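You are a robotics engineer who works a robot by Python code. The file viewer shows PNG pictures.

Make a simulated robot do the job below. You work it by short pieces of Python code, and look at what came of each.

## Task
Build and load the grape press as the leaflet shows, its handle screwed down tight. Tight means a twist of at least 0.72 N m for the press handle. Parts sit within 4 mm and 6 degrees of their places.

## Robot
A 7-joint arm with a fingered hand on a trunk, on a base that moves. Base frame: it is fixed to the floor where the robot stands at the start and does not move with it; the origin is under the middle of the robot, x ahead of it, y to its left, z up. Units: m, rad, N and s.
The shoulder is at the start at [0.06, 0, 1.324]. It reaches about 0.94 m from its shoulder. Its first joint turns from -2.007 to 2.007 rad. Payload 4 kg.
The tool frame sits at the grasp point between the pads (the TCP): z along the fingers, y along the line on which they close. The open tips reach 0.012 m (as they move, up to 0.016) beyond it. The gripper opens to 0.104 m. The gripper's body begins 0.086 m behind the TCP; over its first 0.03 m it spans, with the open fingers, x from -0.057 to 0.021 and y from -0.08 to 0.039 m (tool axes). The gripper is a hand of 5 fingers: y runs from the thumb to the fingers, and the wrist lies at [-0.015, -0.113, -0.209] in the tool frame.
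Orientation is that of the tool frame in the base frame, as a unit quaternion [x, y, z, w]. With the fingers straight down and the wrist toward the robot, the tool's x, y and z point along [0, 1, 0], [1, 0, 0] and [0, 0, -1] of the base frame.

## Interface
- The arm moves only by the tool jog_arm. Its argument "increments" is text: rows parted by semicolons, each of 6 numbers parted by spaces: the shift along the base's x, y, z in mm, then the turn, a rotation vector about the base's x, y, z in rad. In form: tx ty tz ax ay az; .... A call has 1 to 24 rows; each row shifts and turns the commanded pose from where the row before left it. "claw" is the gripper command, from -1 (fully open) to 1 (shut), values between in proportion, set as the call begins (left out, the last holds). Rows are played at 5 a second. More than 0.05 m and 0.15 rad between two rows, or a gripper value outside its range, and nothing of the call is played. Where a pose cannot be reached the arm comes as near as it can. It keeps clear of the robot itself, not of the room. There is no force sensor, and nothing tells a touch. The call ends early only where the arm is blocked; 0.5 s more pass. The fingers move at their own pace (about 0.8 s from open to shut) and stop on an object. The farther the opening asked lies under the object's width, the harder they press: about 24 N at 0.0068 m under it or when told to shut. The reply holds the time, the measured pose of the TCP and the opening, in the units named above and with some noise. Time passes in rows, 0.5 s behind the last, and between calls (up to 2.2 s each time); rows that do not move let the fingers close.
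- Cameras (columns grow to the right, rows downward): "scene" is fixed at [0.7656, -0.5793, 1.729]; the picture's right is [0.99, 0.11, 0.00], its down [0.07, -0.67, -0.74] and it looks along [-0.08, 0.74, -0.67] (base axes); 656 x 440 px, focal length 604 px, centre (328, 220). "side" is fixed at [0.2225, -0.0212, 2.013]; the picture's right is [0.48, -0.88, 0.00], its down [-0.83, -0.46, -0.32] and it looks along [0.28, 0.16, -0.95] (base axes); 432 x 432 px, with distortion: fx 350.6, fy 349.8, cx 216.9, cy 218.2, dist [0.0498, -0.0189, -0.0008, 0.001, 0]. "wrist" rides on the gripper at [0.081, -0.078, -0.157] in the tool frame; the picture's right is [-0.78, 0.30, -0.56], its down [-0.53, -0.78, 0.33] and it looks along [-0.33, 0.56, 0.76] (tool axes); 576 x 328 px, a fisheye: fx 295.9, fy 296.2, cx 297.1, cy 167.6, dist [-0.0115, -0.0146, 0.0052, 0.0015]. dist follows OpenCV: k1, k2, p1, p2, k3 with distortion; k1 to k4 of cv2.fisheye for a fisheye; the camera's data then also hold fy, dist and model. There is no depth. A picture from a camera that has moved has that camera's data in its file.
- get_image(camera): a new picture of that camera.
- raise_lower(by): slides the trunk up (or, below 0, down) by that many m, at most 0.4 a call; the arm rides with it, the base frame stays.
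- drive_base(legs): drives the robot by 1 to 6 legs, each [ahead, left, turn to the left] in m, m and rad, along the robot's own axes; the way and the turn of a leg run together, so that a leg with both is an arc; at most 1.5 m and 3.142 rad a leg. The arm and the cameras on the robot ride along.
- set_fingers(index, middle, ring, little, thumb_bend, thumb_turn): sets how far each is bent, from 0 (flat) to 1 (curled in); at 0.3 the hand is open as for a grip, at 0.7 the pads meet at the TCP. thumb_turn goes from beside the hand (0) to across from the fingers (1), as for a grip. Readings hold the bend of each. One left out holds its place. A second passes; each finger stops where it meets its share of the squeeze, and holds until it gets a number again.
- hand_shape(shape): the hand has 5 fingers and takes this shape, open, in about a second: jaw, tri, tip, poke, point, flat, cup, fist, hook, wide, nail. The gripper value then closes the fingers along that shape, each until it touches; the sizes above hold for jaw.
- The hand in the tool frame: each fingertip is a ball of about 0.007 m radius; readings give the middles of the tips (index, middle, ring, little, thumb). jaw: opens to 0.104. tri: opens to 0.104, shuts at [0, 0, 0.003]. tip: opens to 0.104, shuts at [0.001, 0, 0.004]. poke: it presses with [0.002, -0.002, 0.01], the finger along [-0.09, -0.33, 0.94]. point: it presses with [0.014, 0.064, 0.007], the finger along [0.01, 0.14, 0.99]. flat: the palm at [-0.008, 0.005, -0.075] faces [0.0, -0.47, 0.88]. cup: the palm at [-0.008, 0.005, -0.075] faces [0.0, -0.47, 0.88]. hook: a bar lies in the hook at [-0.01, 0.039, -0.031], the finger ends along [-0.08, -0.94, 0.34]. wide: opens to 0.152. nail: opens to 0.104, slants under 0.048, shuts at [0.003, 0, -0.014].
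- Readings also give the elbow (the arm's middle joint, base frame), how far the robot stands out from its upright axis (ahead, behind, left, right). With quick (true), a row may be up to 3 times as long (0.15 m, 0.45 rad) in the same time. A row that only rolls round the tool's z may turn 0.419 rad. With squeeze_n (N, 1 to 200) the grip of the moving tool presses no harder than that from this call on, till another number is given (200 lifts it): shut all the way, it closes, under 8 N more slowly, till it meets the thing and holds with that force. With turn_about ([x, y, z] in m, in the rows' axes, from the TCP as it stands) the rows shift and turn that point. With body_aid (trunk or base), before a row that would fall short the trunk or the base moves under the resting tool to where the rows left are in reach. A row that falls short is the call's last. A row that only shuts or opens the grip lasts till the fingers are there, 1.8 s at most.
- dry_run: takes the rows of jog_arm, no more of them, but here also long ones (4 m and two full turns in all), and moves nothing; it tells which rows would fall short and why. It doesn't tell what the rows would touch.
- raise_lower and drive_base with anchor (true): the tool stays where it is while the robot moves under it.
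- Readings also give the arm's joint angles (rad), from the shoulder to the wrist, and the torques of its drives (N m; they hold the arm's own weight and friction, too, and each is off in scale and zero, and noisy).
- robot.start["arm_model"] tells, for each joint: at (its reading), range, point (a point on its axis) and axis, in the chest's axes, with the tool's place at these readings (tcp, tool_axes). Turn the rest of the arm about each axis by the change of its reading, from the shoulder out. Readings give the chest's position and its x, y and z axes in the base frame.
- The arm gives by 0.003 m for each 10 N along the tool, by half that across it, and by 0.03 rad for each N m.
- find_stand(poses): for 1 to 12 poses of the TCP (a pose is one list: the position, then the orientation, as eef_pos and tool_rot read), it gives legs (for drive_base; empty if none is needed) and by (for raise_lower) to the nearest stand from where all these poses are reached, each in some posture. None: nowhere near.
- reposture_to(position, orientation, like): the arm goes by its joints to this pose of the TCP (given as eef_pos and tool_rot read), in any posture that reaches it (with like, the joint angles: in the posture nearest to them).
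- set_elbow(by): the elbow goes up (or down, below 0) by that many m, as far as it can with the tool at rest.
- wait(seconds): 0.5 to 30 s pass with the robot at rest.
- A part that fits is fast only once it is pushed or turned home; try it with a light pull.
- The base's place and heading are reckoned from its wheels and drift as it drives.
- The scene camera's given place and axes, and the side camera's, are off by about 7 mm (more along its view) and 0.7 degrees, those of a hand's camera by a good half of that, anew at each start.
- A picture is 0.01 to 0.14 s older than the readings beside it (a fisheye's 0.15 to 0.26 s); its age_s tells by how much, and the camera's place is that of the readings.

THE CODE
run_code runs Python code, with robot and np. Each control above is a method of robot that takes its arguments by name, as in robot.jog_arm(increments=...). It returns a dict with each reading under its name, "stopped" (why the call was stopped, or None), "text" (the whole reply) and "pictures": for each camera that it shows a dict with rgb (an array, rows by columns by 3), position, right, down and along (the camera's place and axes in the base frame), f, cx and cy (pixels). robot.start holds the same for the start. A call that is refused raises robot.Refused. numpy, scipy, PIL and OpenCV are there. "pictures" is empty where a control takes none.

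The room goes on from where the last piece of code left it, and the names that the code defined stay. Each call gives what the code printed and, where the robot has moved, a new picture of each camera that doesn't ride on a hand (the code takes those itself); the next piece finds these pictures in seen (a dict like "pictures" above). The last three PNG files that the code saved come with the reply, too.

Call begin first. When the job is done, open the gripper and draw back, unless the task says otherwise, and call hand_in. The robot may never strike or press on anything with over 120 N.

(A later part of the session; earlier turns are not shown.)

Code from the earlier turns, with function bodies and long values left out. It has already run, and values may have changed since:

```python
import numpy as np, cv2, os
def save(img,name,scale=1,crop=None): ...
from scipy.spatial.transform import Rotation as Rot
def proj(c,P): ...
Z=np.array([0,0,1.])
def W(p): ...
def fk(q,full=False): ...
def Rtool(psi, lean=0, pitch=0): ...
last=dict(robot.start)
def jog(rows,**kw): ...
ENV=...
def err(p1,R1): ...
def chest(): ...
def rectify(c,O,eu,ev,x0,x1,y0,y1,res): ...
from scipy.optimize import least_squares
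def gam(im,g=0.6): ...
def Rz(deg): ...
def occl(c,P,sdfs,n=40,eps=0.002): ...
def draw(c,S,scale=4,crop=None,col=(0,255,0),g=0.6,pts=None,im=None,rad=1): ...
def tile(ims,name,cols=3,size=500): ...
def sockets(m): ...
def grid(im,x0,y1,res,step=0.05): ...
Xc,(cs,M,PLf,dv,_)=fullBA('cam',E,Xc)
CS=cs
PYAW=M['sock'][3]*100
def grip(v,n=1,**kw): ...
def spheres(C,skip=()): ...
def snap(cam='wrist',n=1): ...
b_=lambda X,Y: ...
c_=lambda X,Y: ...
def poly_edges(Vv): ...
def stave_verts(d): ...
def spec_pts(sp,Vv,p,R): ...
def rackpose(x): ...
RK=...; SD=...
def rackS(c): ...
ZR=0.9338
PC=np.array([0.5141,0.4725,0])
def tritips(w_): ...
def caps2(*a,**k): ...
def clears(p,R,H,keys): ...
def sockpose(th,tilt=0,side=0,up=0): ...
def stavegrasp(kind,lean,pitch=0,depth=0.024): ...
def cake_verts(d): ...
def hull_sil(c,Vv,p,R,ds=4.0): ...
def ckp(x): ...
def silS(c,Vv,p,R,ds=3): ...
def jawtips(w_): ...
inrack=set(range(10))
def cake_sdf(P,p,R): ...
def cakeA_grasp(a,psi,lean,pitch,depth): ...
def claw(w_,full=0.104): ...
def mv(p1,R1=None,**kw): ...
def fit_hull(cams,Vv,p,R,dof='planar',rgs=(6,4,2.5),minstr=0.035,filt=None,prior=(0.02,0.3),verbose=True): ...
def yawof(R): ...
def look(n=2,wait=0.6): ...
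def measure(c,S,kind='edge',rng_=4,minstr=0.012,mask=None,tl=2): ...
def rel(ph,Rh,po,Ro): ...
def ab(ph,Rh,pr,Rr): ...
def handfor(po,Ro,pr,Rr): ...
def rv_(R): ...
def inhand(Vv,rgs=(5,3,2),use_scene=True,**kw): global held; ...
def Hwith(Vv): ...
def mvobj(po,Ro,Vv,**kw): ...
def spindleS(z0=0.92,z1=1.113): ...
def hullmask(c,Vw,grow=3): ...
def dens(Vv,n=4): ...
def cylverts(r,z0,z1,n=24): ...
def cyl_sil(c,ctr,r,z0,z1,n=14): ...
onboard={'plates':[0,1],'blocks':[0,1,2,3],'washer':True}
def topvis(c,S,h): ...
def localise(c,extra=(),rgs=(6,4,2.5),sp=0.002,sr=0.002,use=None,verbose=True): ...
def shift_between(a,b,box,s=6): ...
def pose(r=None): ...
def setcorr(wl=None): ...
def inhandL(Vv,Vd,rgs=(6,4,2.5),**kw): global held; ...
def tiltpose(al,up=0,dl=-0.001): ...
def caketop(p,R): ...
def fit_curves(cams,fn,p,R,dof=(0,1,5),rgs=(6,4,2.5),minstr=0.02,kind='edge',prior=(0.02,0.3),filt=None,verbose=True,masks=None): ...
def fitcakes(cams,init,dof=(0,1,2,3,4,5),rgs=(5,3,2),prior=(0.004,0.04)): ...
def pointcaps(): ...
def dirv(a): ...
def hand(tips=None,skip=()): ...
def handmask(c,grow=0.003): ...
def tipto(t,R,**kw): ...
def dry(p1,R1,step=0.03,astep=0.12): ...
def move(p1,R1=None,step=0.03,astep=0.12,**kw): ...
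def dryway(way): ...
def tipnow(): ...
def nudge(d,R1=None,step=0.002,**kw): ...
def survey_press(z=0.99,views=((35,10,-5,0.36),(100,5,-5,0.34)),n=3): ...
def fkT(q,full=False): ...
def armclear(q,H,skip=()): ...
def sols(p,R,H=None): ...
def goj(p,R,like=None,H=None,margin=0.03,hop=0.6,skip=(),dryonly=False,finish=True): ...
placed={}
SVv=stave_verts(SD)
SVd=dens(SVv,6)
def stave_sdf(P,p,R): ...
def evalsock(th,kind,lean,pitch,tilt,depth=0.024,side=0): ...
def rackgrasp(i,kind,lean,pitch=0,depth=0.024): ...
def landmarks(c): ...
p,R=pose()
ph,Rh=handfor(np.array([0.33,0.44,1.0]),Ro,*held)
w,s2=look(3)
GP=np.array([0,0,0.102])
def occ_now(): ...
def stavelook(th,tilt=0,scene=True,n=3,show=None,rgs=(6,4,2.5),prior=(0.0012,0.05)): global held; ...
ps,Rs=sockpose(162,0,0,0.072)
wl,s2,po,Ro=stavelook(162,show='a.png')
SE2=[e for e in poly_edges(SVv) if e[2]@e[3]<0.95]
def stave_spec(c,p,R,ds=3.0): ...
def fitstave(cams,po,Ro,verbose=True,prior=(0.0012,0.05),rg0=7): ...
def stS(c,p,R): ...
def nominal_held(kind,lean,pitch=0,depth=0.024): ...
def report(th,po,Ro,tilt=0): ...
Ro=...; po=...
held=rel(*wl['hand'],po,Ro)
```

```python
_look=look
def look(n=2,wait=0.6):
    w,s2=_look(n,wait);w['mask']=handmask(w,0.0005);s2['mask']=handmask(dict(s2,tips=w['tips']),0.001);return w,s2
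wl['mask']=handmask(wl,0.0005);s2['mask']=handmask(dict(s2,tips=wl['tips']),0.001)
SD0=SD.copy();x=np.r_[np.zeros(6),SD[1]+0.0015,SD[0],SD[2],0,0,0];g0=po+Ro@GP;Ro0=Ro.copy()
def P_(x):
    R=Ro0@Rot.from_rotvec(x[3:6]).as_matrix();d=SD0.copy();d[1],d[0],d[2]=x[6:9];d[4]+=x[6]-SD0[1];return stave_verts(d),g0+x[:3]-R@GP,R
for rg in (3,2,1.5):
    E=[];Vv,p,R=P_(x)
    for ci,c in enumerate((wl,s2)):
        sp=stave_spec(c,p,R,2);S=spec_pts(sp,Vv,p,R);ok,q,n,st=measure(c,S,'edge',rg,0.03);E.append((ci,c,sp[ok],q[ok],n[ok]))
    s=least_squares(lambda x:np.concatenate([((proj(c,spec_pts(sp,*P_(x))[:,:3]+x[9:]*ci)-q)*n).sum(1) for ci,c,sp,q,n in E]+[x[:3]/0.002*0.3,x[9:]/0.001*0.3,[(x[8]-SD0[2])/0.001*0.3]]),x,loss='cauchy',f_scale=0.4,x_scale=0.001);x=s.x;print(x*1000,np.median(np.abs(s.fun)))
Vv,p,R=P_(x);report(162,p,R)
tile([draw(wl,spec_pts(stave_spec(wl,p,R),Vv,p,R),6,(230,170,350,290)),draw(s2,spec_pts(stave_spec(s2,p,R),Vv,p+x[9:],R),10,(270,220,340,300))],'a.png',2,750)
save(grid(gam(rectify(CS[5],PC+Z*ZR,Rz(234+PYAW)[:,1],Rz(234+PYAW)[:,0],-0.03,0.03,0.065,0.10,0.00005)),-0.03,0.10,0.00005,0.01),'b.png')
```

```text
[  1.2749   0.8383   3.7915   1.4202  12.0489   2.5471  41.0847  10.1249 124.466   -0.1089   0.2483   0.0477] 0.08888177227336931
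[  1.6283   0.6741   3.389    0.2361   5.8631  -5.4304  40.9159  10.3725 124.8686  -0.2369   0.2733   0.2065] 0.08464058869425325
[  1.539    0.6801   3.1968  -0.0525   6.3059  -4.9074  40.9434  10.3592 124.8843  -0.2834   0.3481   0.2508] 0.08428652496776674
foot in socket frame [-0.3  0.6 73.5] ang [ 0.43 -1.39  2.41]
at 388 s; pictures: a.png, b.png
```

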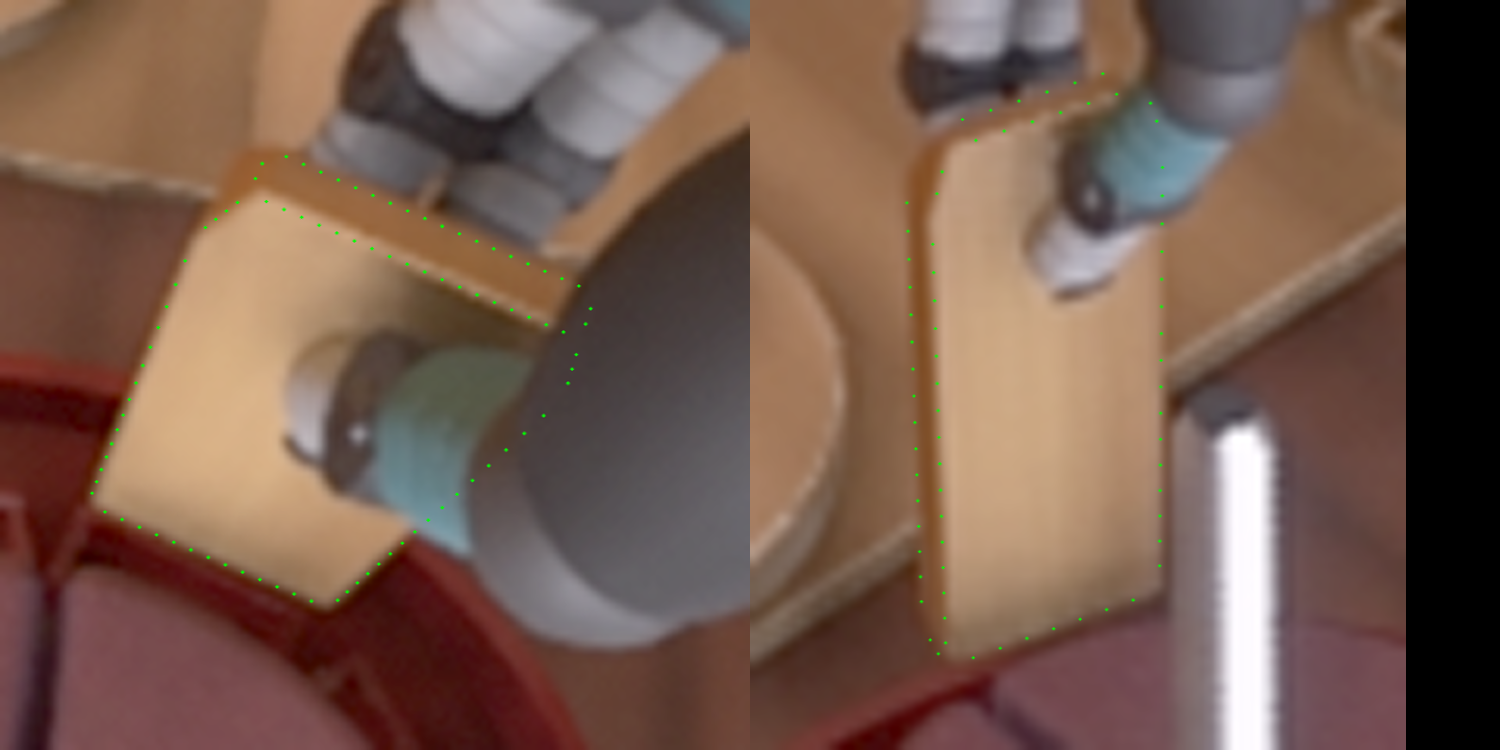

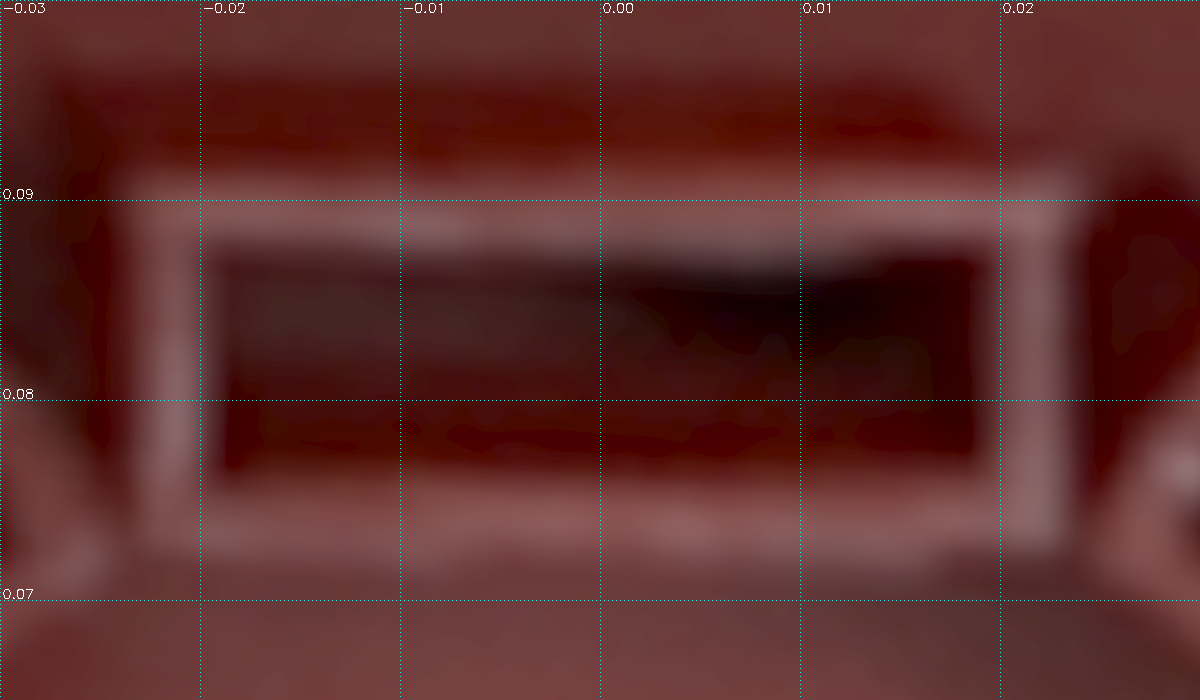

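```python
held=rel(*wl['hand'],p,R)
SD=np.array([0.0105,0.0407,0.125,0.0132,0.034,-0.0044,0.0008]);SVv=stave_verts(SD);SVd=dens(SVv,6)
def rackpose(x): return np.array([x[0],x[1],0.871]),Rot.from_rotvec(np.array(x[2:5])*10).as_matrix()
def wrench(tau0,tau=None):
    tau=np.array(last['joint torques']) if tau is None else tau;cp,cR=chest();p,R,ps,ax=fk(np.array(last['joint angles']),True)
    J=(np.cross(ax,p-ps))@cR.T;wt=np.array([1,0.6,1,1.3,3,3,3.])
    return -np.linalg.lstsq(J*wt[:,None],(tau-tau0)*wt,rcond=None)[0]   # force on the hand
def descend(d,total,step=0.003,fmax=6,tau0=None,verbose=True):
    d=np.array(d,float);p0,R0_=pose();n=int(np.ceil(total/step-1e-6));log=[]
    for i in range(1,n+1):
        p,R=pose();tgt=p0+d*total*i/n;e=tgt-p;lat=e-(e@d)*d
        jog([np.r_[W(d*total/n+0.5*lat)*1000,0,0,0]])
        if tau0 is None: tau0=np.array(last['joint torques'])
        F=wrench(tau0);p,R=pose();log.append((round((p-p0)@d*1000,1),F.round(1).tolist()))
        if -F@d>fmax: break
    if verbose: print(log)
    return (p-p0)@d,F
ps,Rs=sockpose(162,0,0,0.066);mvobj(ps,Rs,SVd,step=0.004,astep=0.02,check=False)
wl,s2,po,Ro=None,None,None,None
def stavelook(th,tilt=0,scene=True,n=3,show=None,prior=(0.001,0.03),rg0=6):
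    global held
    w,s2=look(n);po,Ro=ab(*w['hand'],*held)
    wl=localise(w,[SVd@Ro.T+po]+occ_now());setcorr(wl);po,Ro=ab(*wl['hand'],*held)
    po,Ro=fitstave([wl,s2] if scene else [wl],po,Ro,prior=prior,rg0=rg0);held=rel(*wl['hand'],po,Ro);report(th,po,Ro,tilt)
    if show: tile([draw(wl,np.vstack([stS(wl,po,Ro),sockets(M['sock'])]),5,(190,140,370,320)),draw(s2,stS(s2,po,Ro),7,(250,220,410,400))],show,2,750)
    return wl,s2,po,Ro
wl,s2,po,Ro=stavelook(162)
ps,Rs=sockpose(162,0,0,0.031);mvobj(ps,Rs,SVd,step=0.006,astep=0.02,check=False)
wl,s2,po,Ro=stavelook(162,show='a.png',rg0=3)
```

```text
loc {'sock': 13, 'rim': 32, 'plate': 30, 'block': 76, 'stave': 122} med 0.23 hand shift [ 1. -2.  0.] [ 0.12 -0.05 -0.02]
stave fit [(43, np.float64(0.17)), (39, np.float64(0.26))] [-0.3 -0.1  0.7] [-0.3  0.1 -0.4]
foot in socket frame [-0.1 -1.7 66.8] ang [-0.4  -0.04 -0.46]
loc {'sock': 6, 'rim': 31, 'plate': 30, 'block': 58, 'stave': 127} med 0.26 hand shift [ 0.3 -1.1  0.3] [ 0.14 -0.04  0.06]
stave fit [(28, np.float64(0.22)), (29, np.float64(0.27))] [0.4 0.3 0.1] [-0.1  0.4 -0. ]
foot in socket frame [-0.3  0.1 31. ] ang [-0.32  0.39  0.04]
at 392 s; pictures: scene, side, a.png
```

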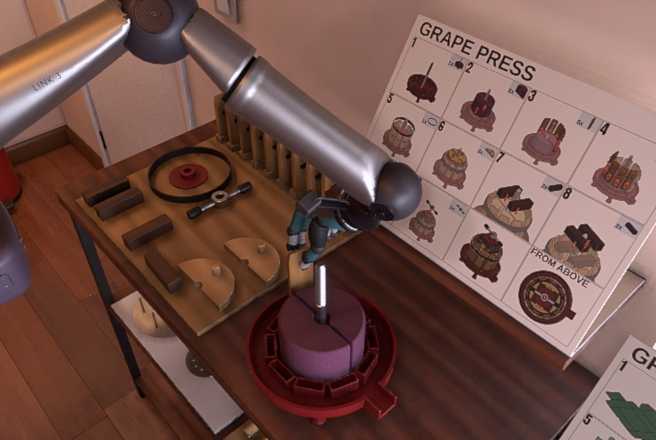

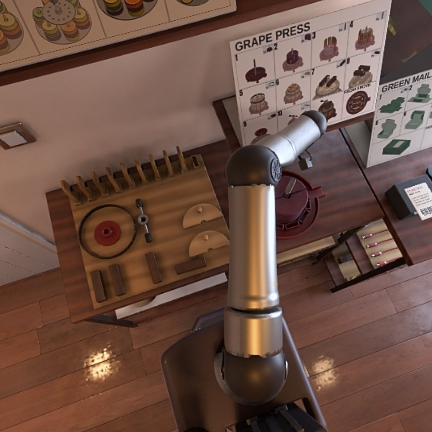

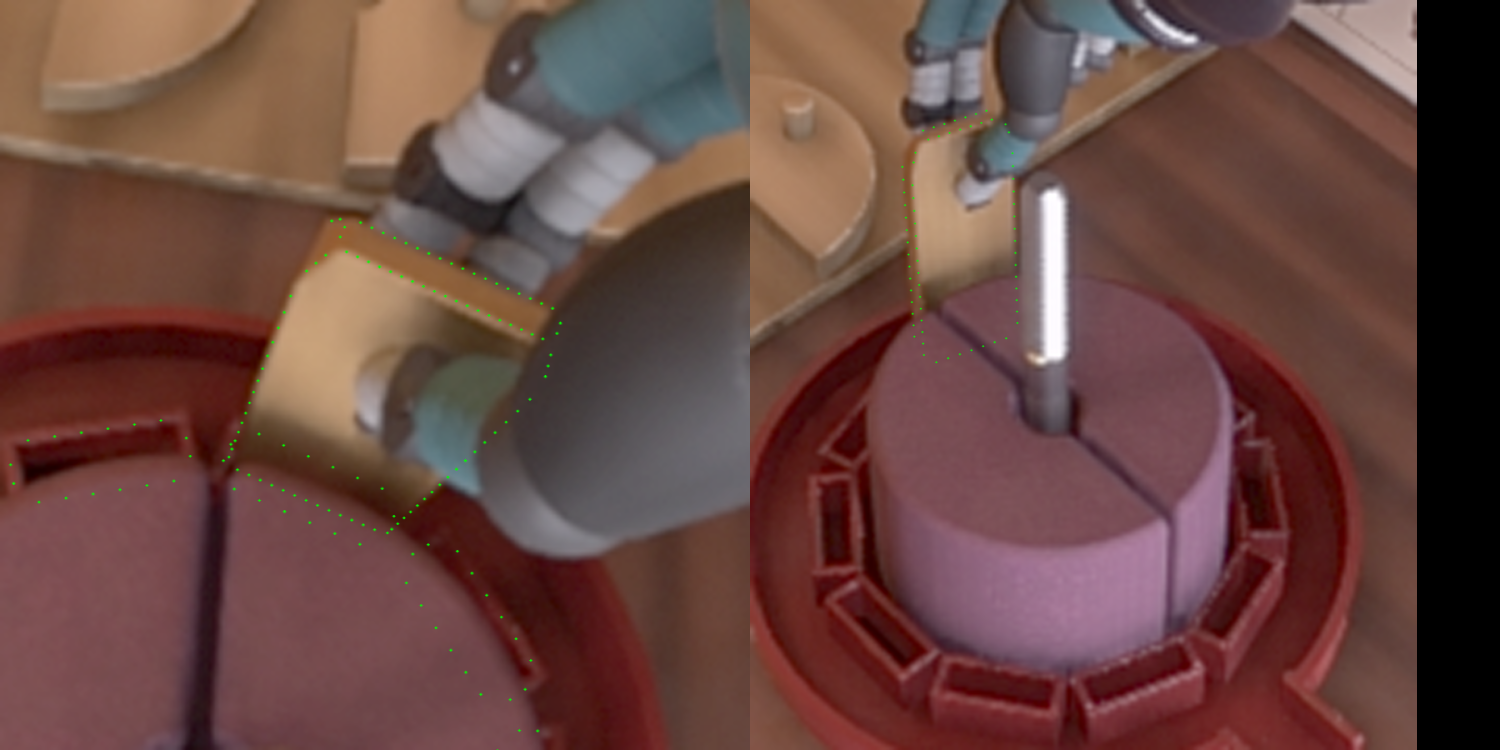

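```python
dz,F=descend([0,0,-1],0.036,0.003,6)
wl,s2,po,Ro=stavelook(162,show='a.png',rg0=3,prior=(0.002,0.03));print(last['fingertips'])
```

```text
[(np.float64(2.6), [-0.0, -0.0, -0.0]), (np.float64(5.3), [0.3, -0.1, -0.4]), (np.float64(8.9), [0.2, -0.3, 0.1]), (np.float64(11.6), [0.3, -0.3, 0.2]), (np.float64(15.5), [0.1, -0.2, 0.1]), (np.float64(19.0), [0.1, 0.2, 0.4]), (np.float64(21.5), [0.2, -0.3, 0.1]), (np.float64(24.7), [-0.1, -0.2, 0.2]), (np.float64(23.8), [0.2, -0.1, 0.2]), (np.float64(28.9), [0.5, 0.2, 1.5]), (np.float64(28.4), [0.2, 0.4, 7.6])]
loc {'rim': 31, 'plate': 36, 'block': 36, 'stave': 112} med 0.28 hand shift [ 0.2 -2.6 -1. ] [ 0.09 -0.06  0.01]
stave fit [(19, np.float64(0.33)), (13, np.float64(0.32))] [ 0.1  0.  -0. ] [ 0.4 -0.9 -0.1]
foot in socket frame [0.9 0.2 1.4] ang [ 0.06 -0.59  0.03]
[[0.0081, 0.0092, 0.0029], [-0.0087, 0.0078, 0.0026], [-0.0249, -0.0048, -0.0657], [-0.0375, -0.007, -0.0708], [-0.0008, -0.0126, 0.0033]]
at 399 s; pictures: scene, side, a.png
```

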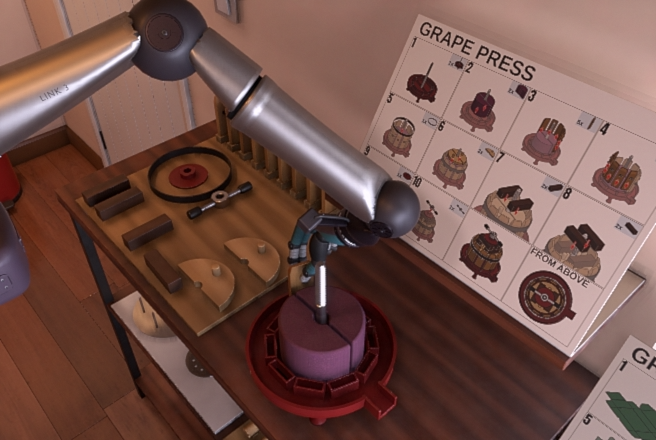

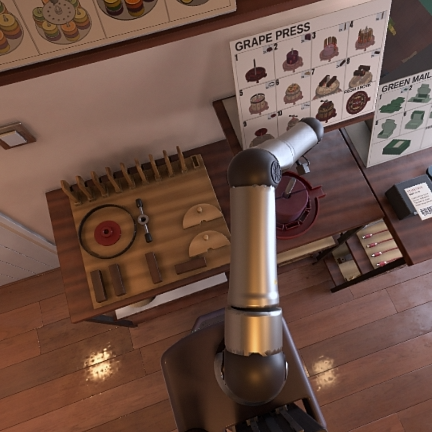

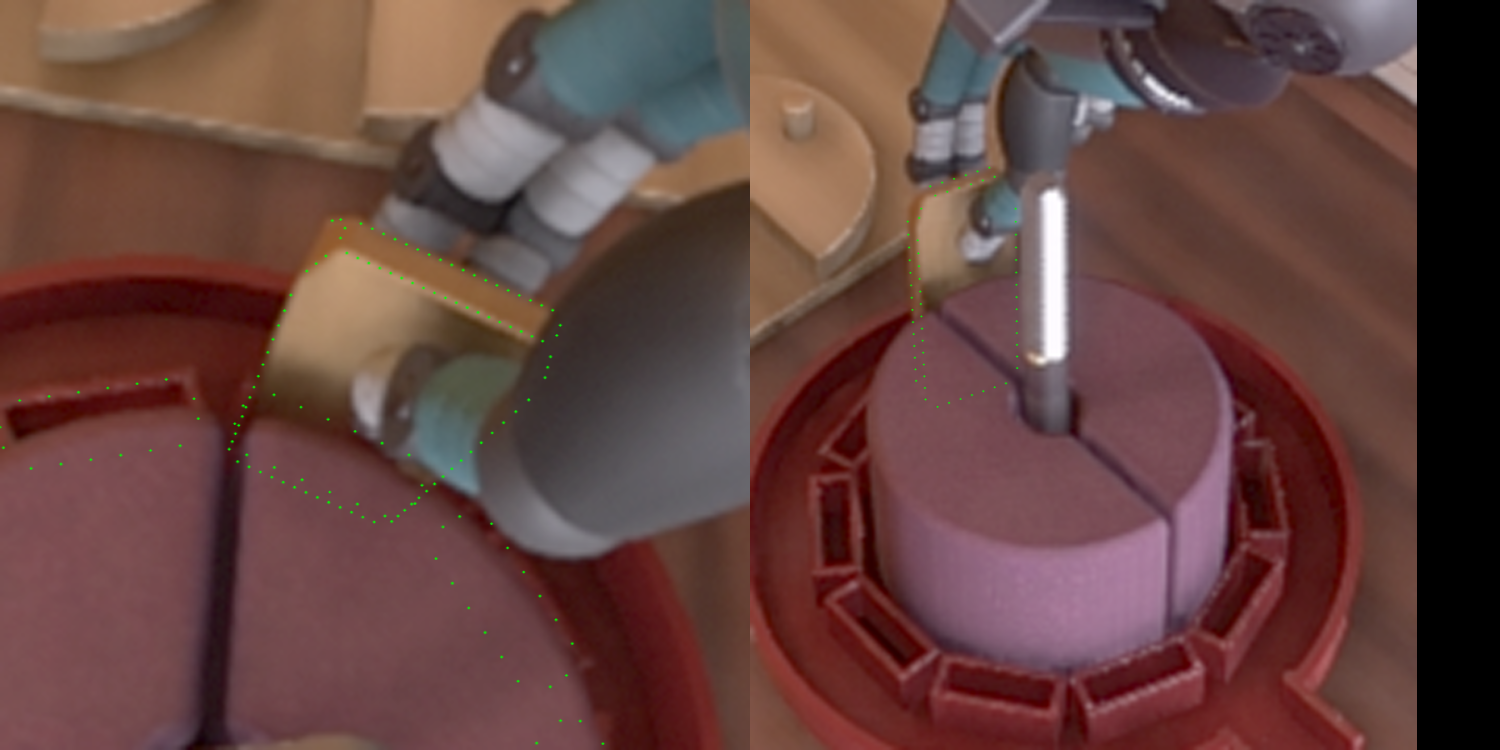

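```python
tau0=np.array(last['joint torques']);dz,F=descend([0,0,-1],0.004,0.002,7,tau0)
def release(wd=0.024,up=0.045,d=(0,0,1)):
    nudge([0,0,0.0015]);r=grip(claw(wd),3);nudge(np.array(d)*up,step=0.008)
p,R=pose();print(p)
release();placed[162]=sockpose(162)
w,s2=look(3);wl=localise(w,occ_now());po,Ro=fitstave([wl,s2],*sockpose(162),prior=(0.003,0.02),rg0=4) if False else sockpose(162)
tile([draw(wl,np.vstack([stS(wl,po,Ro),sockets(M['sock'])]),5,(190,140,370,320)),draw(s2,stS(s2,po,Ro),7,(250,220,410,400))],'a.png',2,750)
```

```text
[(np.float64(2.5), [-0.1, -0.2, 4.7]), (np.float64(3.7), [0.2, 0.2, 4.8])]
[0.4351 0.4987 1.0102]
loc {'sock': 8, 'rim': 30, 'plate': 30, 'block': 63, 'stave': 130} med 0.24 hand shift [ 0.3 -1.6 -0.2] [ 0.12 -0.06  0.04]
at 405 s; pictures: scene, side, a.png
```

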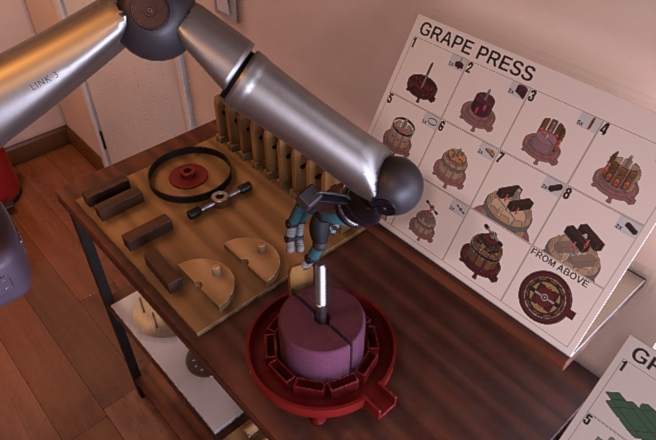

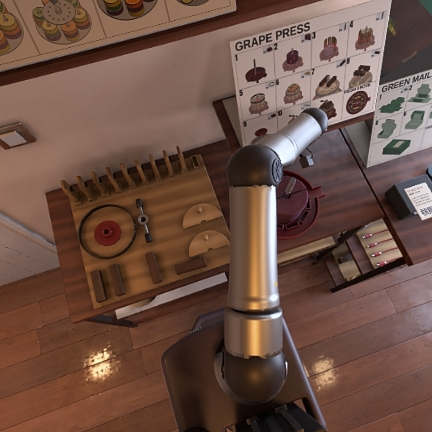

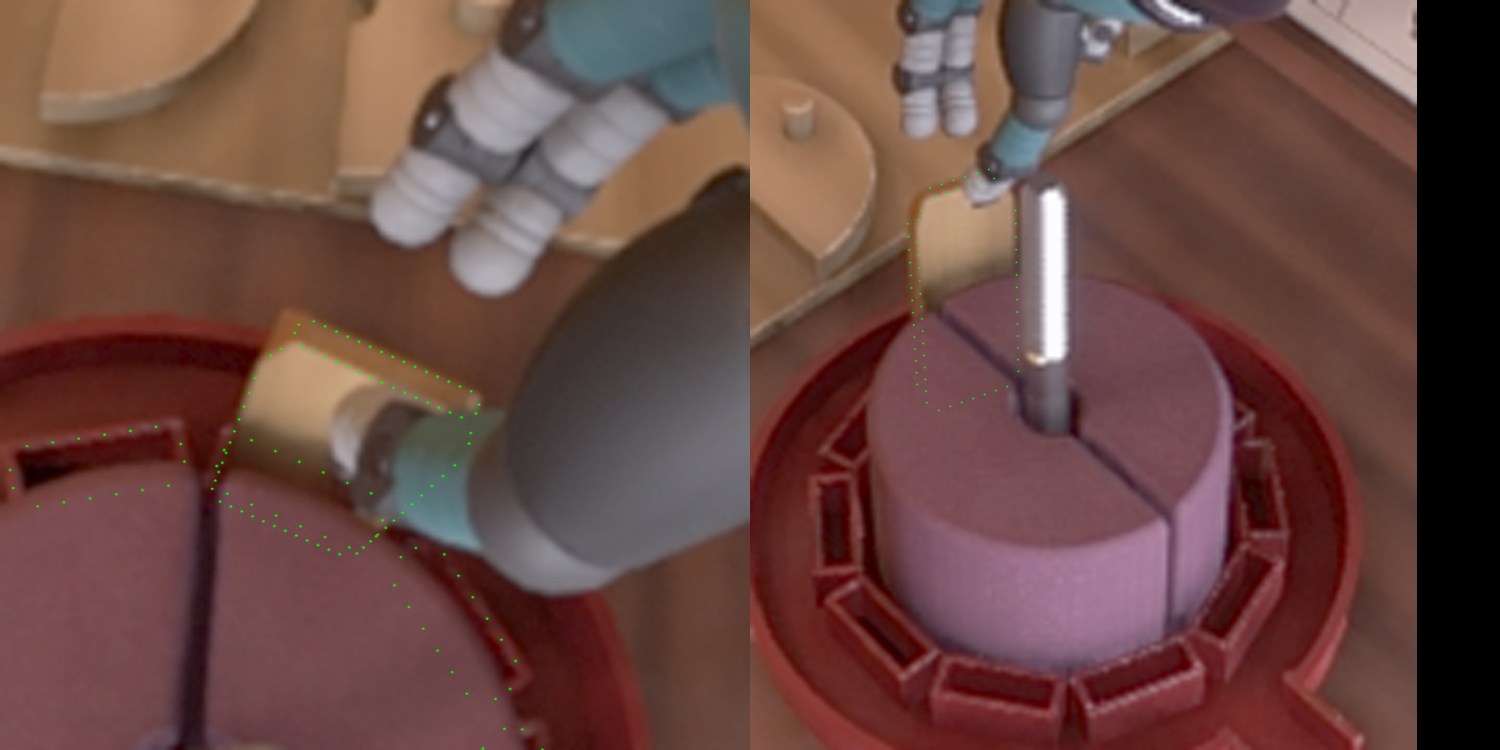

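```python
import inspect
names=['Rtool','pose','mv','nudge','jog','rows_to','dry','dryway','goj','sols','grip','claw','upd','descend','wrench','release','mvobj','rel','ab','handfor','Hwith','hand','clear','clears','sockpose','stavegrasp','rackgrasp','evalsock','nominal_held','look','snap','localise','setcorr','fitstave','stavelook']
s=snap('scene');sd=snap('side')
from PIL import Image
Image.fromarray(s['rgb']).resize((1312,880),Image.LANCZOS).save('s.png')
Image.fromarray(sd['rgb']).resize((864,864),Image.LANCZOS).save('sd.png')
```

```text
at 405 s; pictures: s.png, sd.png
```

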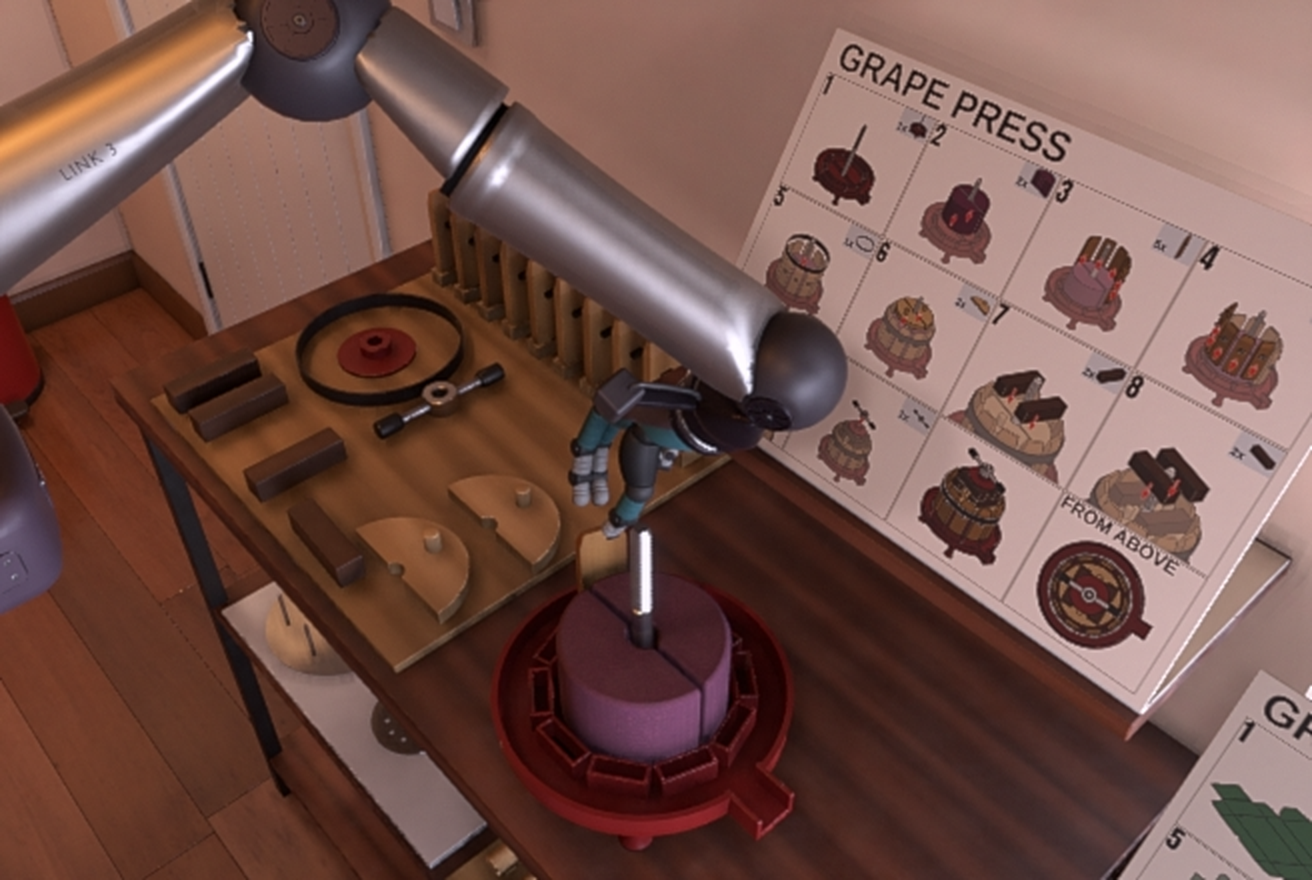

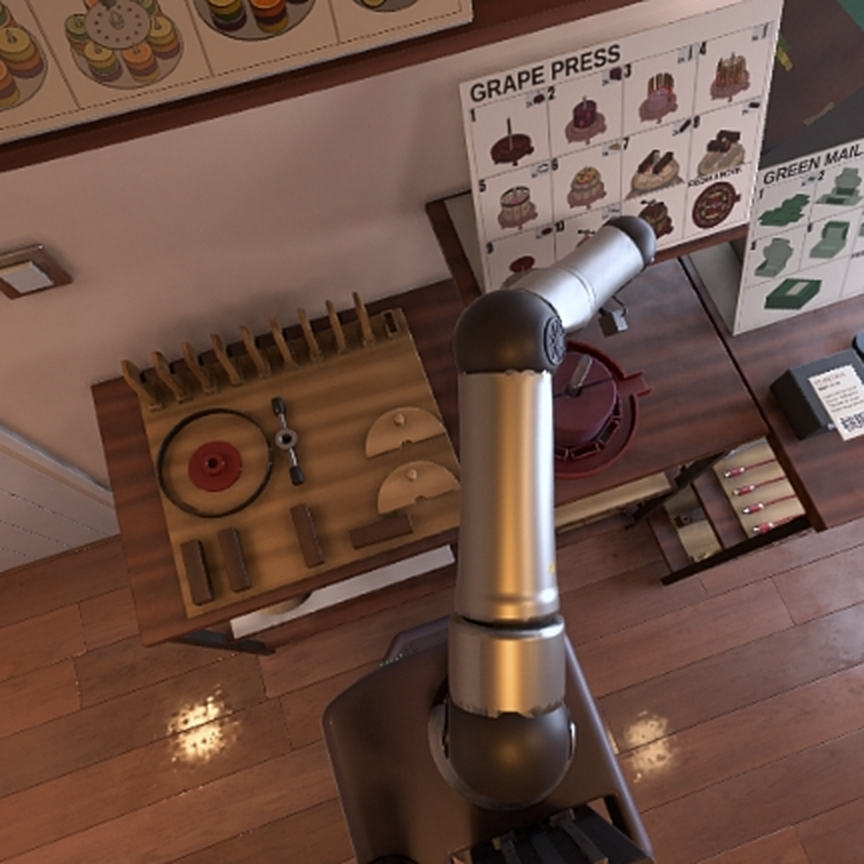

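```python
print(pose(), last['gripper_width'], placed.keys(), inrack, onboard)
print(RK)
```

```text
(array([0.4337, 0.4974, 1.0518]), array([[-0.2544, -0.9626, -0.0943],
       [-0.9053,  0.2712, -0.3268],
       [ 0.3401,  0.0022, -0.9404]])) 0.0248 dict_keys([162]) {0, 1, 2, 3, 4, 5, 6, 7, 8} {'plates': [0, 1], 'blocks': [0, 1, 2, 3], 'washer': True}
[[-0.1389  0.7317 -0.0006  0.0001  0.002 ]
 [-0.0902  0.7309 -0.0013 -0.001   0.0013]
 [-0.0427  0.7312 -0.0014 -0.0007  0.0018]
 [ 0.0049  0.7319 -0.0008 -0.0005  0.001 ]
 [ 0.0527  0.732  -0.001  -0.0005  0.0018]
 [ 0.1007  0.7327 -0.0004 -0.0005  0.001 ]
 [ 0.1486  0.7337  0.0005 -0.0005  0.0014]
 [ 0.1964  0.7338  0.0004 -0.0003  0.0009]
 [ 0.2447  0.7343  0.0004 -0.0007  0.0008]
 [ 0.2922  0.734  -0.0002 -0.0002  0.0015]]
at 405 s; pictures: none, as the robot has not moved
```

```python
def evalsock2(th,kind,lean,pitch,tilt,depth=0.024,side=0,ww=0.022):
    g,G=stavegrasp(kind,lean,pitch,depth);o=[]
    for up,w_ in ((0.06,0.010),(0.04,0.010),(0.027,0.010),(0.012,0.010),(0.0,0.010),(0,ww),(0.015,ww),(0.03,ww)):
        p,R=sockpose(th,tilt,side,up);c=clears(p+R@g,R@G,hand(tritips(w_)),['shelf','leaflet','spindle'])
        o.append((min(c['shelf'],c['leaflet']),c['spindle']))
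    return o
for th in (126,90):
    for lean,pitch,tilt,depth in [(-18,0,0,0.024),(-18,5,0,0.024),(-22,8,0,0.024),(-22,8,2,0.024),(-24,10,2,0.024),(-24,10,2,0.018),(-28,12,2,0.02),(-28,15,0,0.02),(-28,15,2,0.02)]:
        print(th,lean,pitch,tilt,depth,evalsock2(th,'A',lean,pitch,tilt,depth))
```

```text
126 -18 0 0 0.024 [(5.5, 34.7), (-4.0, 32.5), (-6.7, 32.5), (-11.4, 25.8), (-11.4, 19.7), (-11.4, 19.7), (-9.5, 27.6), (-6.4, 30.3)]
126 -18 5 0 0.024 [(8.8, 29.2), (0.4, 27.6), (-1.7, 27.6), (-5.2, 17.2), (-5.3, 11.5), (-5.3, 11.5), (-4.2, 19.1), (-1.3, 25.4)]
126 -22 8 0 0.024 [(8.2, 26.8), (0.6, 25.9), (-1.8, 25.9), (-4.4, 17.4), (-4.4, 13.9), (-4.4, 13.9), (-4.4, 18.8), (-1.2, 23.8)]
126 -22 8 2 0.024 [(11.6, 21.8), (4.7, 21.0), (2.7, 21.0), (0.4, 15.2), (0.4, 12.4), (0.4, 12.4), (0.4, 16.4), (3.2, 19.0)]
126 -24 10 2 0.024 [(10.8, 20.4), (5.1, 20.0), (3.3, 20.0), (1.5, 15.9), (1.7, 14.8), (1.7, 14.8), (1.5, 16.8), (3.7, 17.9)]
126 -24 10 2 0.018 [(14.8, 21.6), (6.1, 19.8), (4.4, 19.8), (1.6, 17.9), (1.6, 14.9), (1.6, 14.9), (1.9, 17.8), (4.7, 17.8)]
126 -28 12 2 0.02 [(10.6, 20.3), (5.1, 19.7), (3.0, 19.7), (1.4, 19.7), (2.0, 19.7), (2.0, 17.7), (1.4, 17.7), (3.7, 17.7)]
126 -28 15 0 0.02 [(9.6, 22.0), (3.9, 21.5), (2.1, 21.5), (0.6, 19.0), (1.3, 18.4), (1.3, 18.4), (0.6, 19.4), (2.2, 19.4)]
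126 -28 15 2 0.02 [(12.7, 17.3), (8.0, 17.0), (6.6, 17.0), (5.3, 17.0), (5.9, 17.0), (5.9, 15.0), (5.3, 15.0), (6.4, 15.0)]
90 -18 0 0 0.024 [(-3.8, 34.7), (-9.2, 32.5), (-7.5, 32.5), (-3.8, 25.8), (-0.6, 19.7), (-1.8, 19.7), (-6.4, 27.6), (-10.8, 30.3)]
90 -18 5 0 0.024 [(0.1, 29.2), (-5.5, 27.6), (-4.5, 27.6), (0.4, 17.2), (4.6, 11.5), (3.0, 11.5), (-3.0, 19.1), (-8.6, 25.4)]
90 -22 8 0 0.024 [(1.7, 26.8), (-3.1, 25.9), (-2.5, 25.9), (3.6, 17.4), (8.4, 13.9), (6.3, 13.9), (-0.3, 18.8), (-6.2, 23.8)]
90 -22 8 2 0.024 [(6.2, 21.8), (1.8, 21.0), (1.9, 21.0), (8.0, 15.2), (13.2, 12.4), (11.0, 12.4), (3.8, 16.4), (-1.2, 19.0)]
90 -24 10 2 0.024 [(7.4, 20.4), (3.4, 20.0), (3.5, 20.0), (9.9, 15.9), (15.4, 14.8), (12.7, 14.8), (5.4, 16.8), (0.5, 17.9)]
90 -24 10 2 0.018 [(8.9, 21.6), (3.7, 19.8), (3.6, 19.8), (7.3, 17.9), (12.9, 14.9), (9.8, 14.9), (2.3, 17.8), (0.7, 17.8)]
90 -28 12 2 0.02 [(9.3, 20.3), (5.2, 19.7), (5.2, 19.7), (10.3, 19.7), (15.6, 19.7), (12.5, 17.7), (5.4, 17.7), (2.3, 17.7)]
90 -28 15 0 0.02 [(6.5, 22.0), (2.7, 21.5), (2.7, 21.5), (7.7, 19.0), (13.2, 18.4), (10.1, 18.4), (3.3, 19.4), (-0.1, 19.4)]
90 -28 15 2 0.02 [(11.1, 17.3), (7.8, 17.0), (7.8, 17.0), (12.0, 17.0), (17.5, 17.0), (14.1, 15.0), (7.0, 15.0), (5.0, 15.0)]
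at 405 s; pictures: none, as the robot has not moved
```

```python
for th in (126,90):
    for lean,pitch,tilt,depth in [(-22,10,3,0.022),(-24,12,3,0.022),(-26,12,3,0.022),(-25,14,2,0.022)]:
        print(th,lean,pitch,tilt,depth,evalsock2(th,'A',lean,pitch,tilt,depth))
p,R=pose()
mv(p+[-0.02,-0.008,0.015],margin=0.004);setcorr()
mv([0.33,0.44,1.12],margin=0.008)
grip(claw(0.028),3)
GA=dict(kind='A',lean=-24,pitch=12,depth=0.022)
pg,Rg=rackgrasp(8,**GA)
print(clears(pg,Rg,hand(),['wall','rack','shelf','leaflet']))
print(goj(pg+[-0.01,-0.05,0.10],Rg,dryonly=True))
```

```text
126 -22 10 3 0.022 [(15.8, 17.6), (8.7, 16.8), (7.4, 16.8), (5.4, 12.9), (5.4, 11.0), (5.4, 11.0), (5.5, 14.0), (7.7, 14.8)]
126 -24 12 3 0.022 [(15.0, 16.2), (9.5, 15.8), (8.2, 15.8), (6.5, 13.9), (6.5, 13.3), (6.5, 13.3), (6.5, 13.9), (8.4, 13.9)]
126 -26 12 3 0.022 [(13.0, 17.0), (8.1, 16.7), (6.5, 16.7), (5.0, 16.7), (5.4, 16.7), (5.4, 14.7), (5.0, 14.7), (7.0, 14.7)]
126 -25 14 2 0.022 [(13.8, 17.0), (8.6, 16.7), (7.5, 16.7), (6.0, 14.3), (6.1, 13.9), (6.1, 13.9), (6.0, 14.8), (7.1, 14.8)]
90 -22 10 3 0.022 [(10.4, 17.6), (6.1, 16.8), (6.1, 16.8), (10.6, 12.9), (16.4, 11.0), (13.6, 11.0), (5.7, 14.0), (3.2, 14.8)]
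90 -24 12 3 0.022 [(11.5, 16.2), (7.7, 15.8), (7.7, 15.8), (12.3, 13.9), (18.2, 13.3), (15.1, 13.3), (7.2, 13.9), (4.9, 13.9)]
90 -26 12 3 0.022 [(11.3, 17.0), (7.7, 16.7), (7.7, 16.7), (12.8, 16.7), (18.5, 16.7), (15.4, 14.7), (7.7, 14.7), (4.8, 14.7)]
90 -25 14 2 0.022 [(10.4, 17.0), (6.9, 16.7), (6.9, 16.7), (11.7, 14.3), (17.5, 13.9), (14.3, 13.9), (6.5, 14.8), (4.1, 14.8)]
{'wall': 29.3, 'rack': 0.6, 'shelf': 113.9, 'leaflet': 142.2}
Traceback (most recent call last):
  File "code88", line 11, in <module>
    print(goj(pg+[-0.01,-0.05,0.10],Rg,dryonly=True))
          ~~~^^^^^^^^^^^^^^^^^^^^^^^^^^^^^^^^^^^^^^^
  File "code70", line 35, in goj
    else: raise RuntimeError(f'no joint path {why}')
          ^^^^^^^^^^^^^^^^^^^^^^^^^^^^^^^^^^^^^^^^^^
RuntimeError: no joint path [(np.float64(0.65), array([-0.82,  1.34, -1.  ,  1.35,  0.05,  0.73,  2.14]), (np.float64(0.007131033187883946), 'wall')), (np.float64(0.69), array([ 0.05,  1.11,  0.5 ,  1.35,  1.61, -1.33, -0.28]), (np.float64(-0.023199753948577644), 'wall')), (np.float64(0.7), array([-0.19,  1.05,  0.1 ,  1.35,  1.91, -1.11, -0.33]), (np.float64(-0.03156916600752401), 'wall')), (np.float64(0.81), array([-0.41,  1.06, -0.25,  1.35,  2.2 , -0.94, -0.43]), (np.float64(-0.03476297849770082), 'wall'))]
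at 408 s; pictures: scene, side
```

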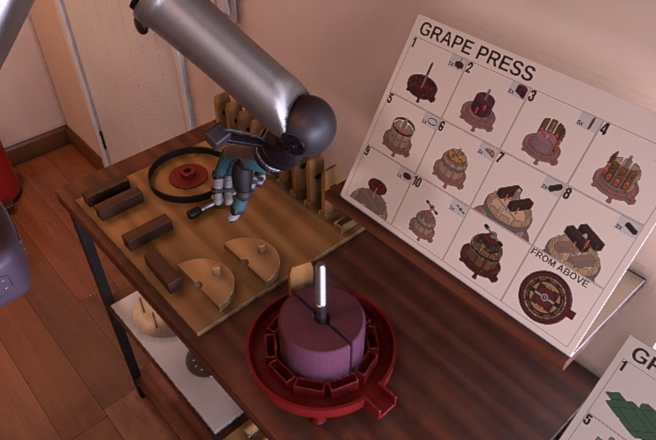

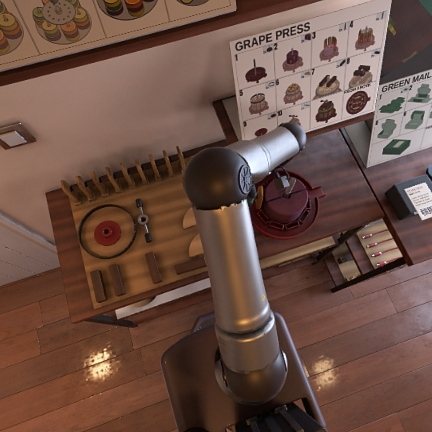

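```python
def nearest(p,R,key,tips=None):
    C=caps2(tips);o={}
    for c in C:
        H=spheres([c]);d=(ENV[key](H[:,:3]@R.T+p)-H[:,3]).min();o[c[4]]=min(o.get(c[4],9),d)
    return {k:round(float(v)*1000,1) for k,v in sorted(o.items(),key=lambda a:a[1])[:5]}
print(nearest(pg,Rg,'rack'))
VIA=(np.array([0.26,0.47,1.13]),Rtool(60,-18))
print(goj(*VIA,dryonly=True))
print([(round(c,2),q.round(2)) for c,q in sols(pg,Rg)])
```

```text
{'th': 0.6, 't4': 1.3, 't0': 8.0, 't1': 8.1, 'f2': 13.2}
(array([-0.0307,  0.3779, -0.25  ,  2.3664, -0.3529, -0.323 ,  0.8431]), np.float64(0.39462264331136343), (np.float64(0.07819654550992987), 'leaflet'))
[(np.float64(0.6), array([-0.17,  1.37,  0.1 ,  1.01,  1.88, -1.09, -0.37])), (np.float64(0.66), array([ 0.03,  1.43,  0.5 ,  1.01,  1.5 , -1.29, -0.34])), (np.float64(0.77), array([-0.34,  1.38, -0.25,  1.01,  2.25, -0.94, -0.46])), (np.float64(0.82), array([-0.66,  1.61, -1.  ,  1.01,  0.14,  0.79,  2.21])), (np.float64(0.83), array([-0.51,  1.46, -0.6 ,  1.01, -0.46,  0.83,  2.5 ])), (np.float64(1.27), array([-0.34,  1.38, -0.25,  1.01, -0.9 ,  0.94,  2.68])), (np.float64(1.74), array([-0.17,  1.37,  0.1 ,  1.01, -1.26,  1.09,  2.77])), (np.float64(2.16), array([ 0.03,  1.43,  0.5 ,  1.01, -1.64,  1.29,  2.8 ])), (np.float64(2.19), array([-0.51,  1.46, -0.6 ,  1.01,  2.68, -0.83, -0.64]))]
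at 408 s; pictures: none, as the robot has not moved
```

```python
def nearsdf(p,R,f,tips=None):
    C=caps2(tips);o={}
    for c in C:
        H=spheres([c]);d=(f(H[:,:3]@R.T+p)-H[:,3]).min();o[c[4]]=min(o.get(c[4],9),d)
    return {k:round(float(v)*1000,1) for k,v in sorted(o.items(),key=lambda a:a[1])[:3]}
for pitch,depth in ((0,0.024),(8,0.022),(10,0.022),(12,0.022),(12,0.019)):
    p_,R_=rackgrasp(8,'A',-24,pitch,depth)
    for ww in (0.028,0.022,0.010):
        print(pitch,depth,ww,[nearsdf(p_,R_,lambda P:stave_sdf(P,*rackpose(RK[j])),tritips(ww)) for j in (8,7)])
for c in caps2(tritips(0.01)): print(np.round(c[0],3),np.round(c[1],3),c[2:])
```

```text
0 0.024 0.028 [{'t4': 6.3, 't1': 7.1, 't0': 8.7}, {'th': 7.5, 't4': 8.0, 'f2': 37.1}]
0 0.024 0.022 [{'t4': 3.3, 't1': 5.5, 't0': 5.7}, {'th': 10.4, 't4': 10.9, 'f2': 37.1}]
0 0.024 0.01 [{'t4': -2.7, 't1': -0.3, 't0': -0.3}, {'th': 15.5, 't4': 16.0, 'f2': 37.1}]
8 0.022 0.028 [{'t4': 6.2, 't1': 8.5, 't0': 8.5}, {'th': 4.0, 't4': 4.5, 'f2': 32.2}]
8 0.022 0.022 [{'t4': 3.2, 't1': 5.5, 't0': 5.5}, {'th': 6.7, 't4': 7.5, 'f2': 32.2}]
8 0.022 0.01 [{'t4': -2.7, 't1': -0.4, 't0': -0.4}, {'th': 9.9, 't4': 12.9, 'f2': 32.2}]
10 0.022 0.028 [{'t4': 6.1, 't1': 8.4, 't0': 8.4}, {'th': 3.0, 't4': 3.5, 'f2': 30.9}]
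10 0.022 0.022 [{'t4': 3.2, 't1': 5.4, 't0': 5.4}, {'th': 5.1, 't4': 6.5, 'f2': 30.9}]
10 0.022 0.01 [{'t4': -2.7, 't1': -0.5, 't0': -0.5}, {'th': 8.3, 't4': 11.9, 'f2': 30.9}]
12 0.022 0.028 [{'t4': 6.0, 't1': 8.3, 't0': 8.3}, {'th': 1.4, 't4': 2.5, 'f2': 29.7}]
12 0.022 0.022 [{'t4': 3.1, 't1': 5.3, 't0': 5.3}, {'th': 3.6, 't4': 5.6, 'f2': 29.7}]
12 0.022 0.01 [{'t4': -2.8, 't1': -0.6, 't0': -0.6}, {'th': 6.7, 't4': 11.0, 'f2': 29.7}]
12 0.019 0.028 [{'t4': 6.0, 't1': 8.3, 't0': 8.3}, {'th': 2.6, 't4': 3.7, 'f2': 30.0}]
12 0.019 0.022 [{'t4': 3.1, 't1': 5.3, 't0': 5.3}, {'th': 4.7, 't4': 6.7, 'f2': 30.0}]
12 0.019 0.01 [{'t4': -2.8, 't1': -0.5, 't0': -0.5}, {'th': 8.1, 't4': 12.2, 'f2': 30.0}]
[ 0.008  0.026 -0.084] [ 0.008  0.036 -0.039] (0.0095, 0.0095, 'f0')
[ 0.008  0.036 -0.039] [ 0.008  0.028 -0.009] (0.009, 0.0085, 'f0')
[ 0.008  0.028 -0.009] [0.008 0.012 0.004] (0.008, 0.007, 't0')
[-0.01   0.028 -0.084] [-0.01   0.04  -0.037] (0.0095, 0.0095, 'f1')
[-0.01   0.04  -0.037] [-0.009  0.028 -0.009] (0.009, 0.0085, 'f1')
[-0.009  0.028 -0.009] [-0.009  0.012  0.004] (0.008, 0.007, 't1')
[-0.027  0.026 -0.084] [-0.027  0.025 -0.038] (0.0095, 0.0095, 'f2')
[-0.027  0.025 -0.038] [-0.024 -0.001 -0.035] (0.009, 0.0085, 'f2')
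[-0.024 -0.001 -0.035] [-0.024 -0.007 -0.055] (0.008, 0.007, 't2')
[-0.044  0.02  -0.084] [-0.044  0.018 -0.054] (0.0095, 0.0095, 'f3')
[-0.044  0.018 -0.054] [-0.037 -0.001 -0.035] (0.009, 0.0085, 'f3')
[-0.037 -0.001 -0.035] [-0.037 -0.008 -0.061] (0.008, 0.007, 't3')
[ 0.005 -0.027 -0.088] [ 0.003 -0.031 -0.053] (0.0145, 0.012, 'th')
[ 0.003 -0.031 -0.053] [ 0.    -0.021 -0.019] (0.0105, 0.009, 'th')
[ 0.    -0.021 -0.019] [ 0.    -0.012  0.003] (0.0085, 0.008, 't4')
[ 0.003 -0.055 -0.117] [ 0.008  0.018 -0.086] (0.019, 0.0125, 'palm')
[-0.01  -0.055 -0.117] [-0.009  0.018 -0.086] (0.019, 0.0125, 'palm')
[-0.022 -0.055 -0.117] [-0.026  0.018 -0.086] (0.019, 0.0125, 'palm')
[-0.035 -0.055 -0.117] [-0.043  0.018 -0.086] (0.019, 0.0125, 'palm')
[-0.015 -0.066 -0.146] [-0.015 -0.085 -0.172] (0.036, 0.036, 'cuff')
[-0.015 -0.113 -0.209] [-0.015 -0.113 -0.209] (0.046, 0.046, 'wrist')
[ 0.085 -0.083 -0.165] [ 0.087 -0.087 -0.17 ] (0.02, 0.02, 'cam')
[ 0.085 -0.088 -0.17 ] [ 0.02 -0.07 -0.15] (0.009, 0.009, 'cam')
[ 0.08  -0.1   -0.185] [ 0.04 -0.1  -0.18] (0.012, 0.012, 'cam')
at 408 s; pictures: none, as the robot has not moved
```

```python
GA=dict(kind='A',lean=-22,pitch=10,depth=0.022)
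grip(claw(0.024),3)
pg,Rg=rackgrasp(8,**GA)
goj(*VIA)
goj(pg+[-0.01,-0.05,0.10],Rg)
mv(pg+[0,0,0.045],Rg)
w,s2=look();wl=localise(w,occ_now());setcorr(wl)
print(err(pg+[0,0,0.045],Rg),last['gripper_width'],np.round(last['joint angles'],2))
save(draw(wl,np.vstack([l[0] for l in landmarks(wl)]),2.5,(0,0,576,328)),'a.png')
```

```text
goj [-0.04  0.37 -0.27  2.37 -0.39 -0.32  0.88] dev 0.04 clear 0.078 leaflet err [-0.4  1.1 -2.1]
goj [-0.63  1.14 -0.64  1.35 -0.45  0.78  2.4 ] dev 0.05 clear 0.051 shelf err [-1.1 -2.3 -2.2]
loc {'sock': 14, 'rim': 18, 'stave': 39} med 0.22 hand shift [ 0.1 -1.3  2.1] [-0.03 -0.03  0.05]
(array([ 1.125 ,  0.8942, -1.6267]), array([ 0.0958,  0.0583, -0.0938])) 0.0244 [-0.5   1.34 -0.59  1.08 -0.44  0.82  2.4 ]
at 421 s; pictures: scene, side, a.png
```

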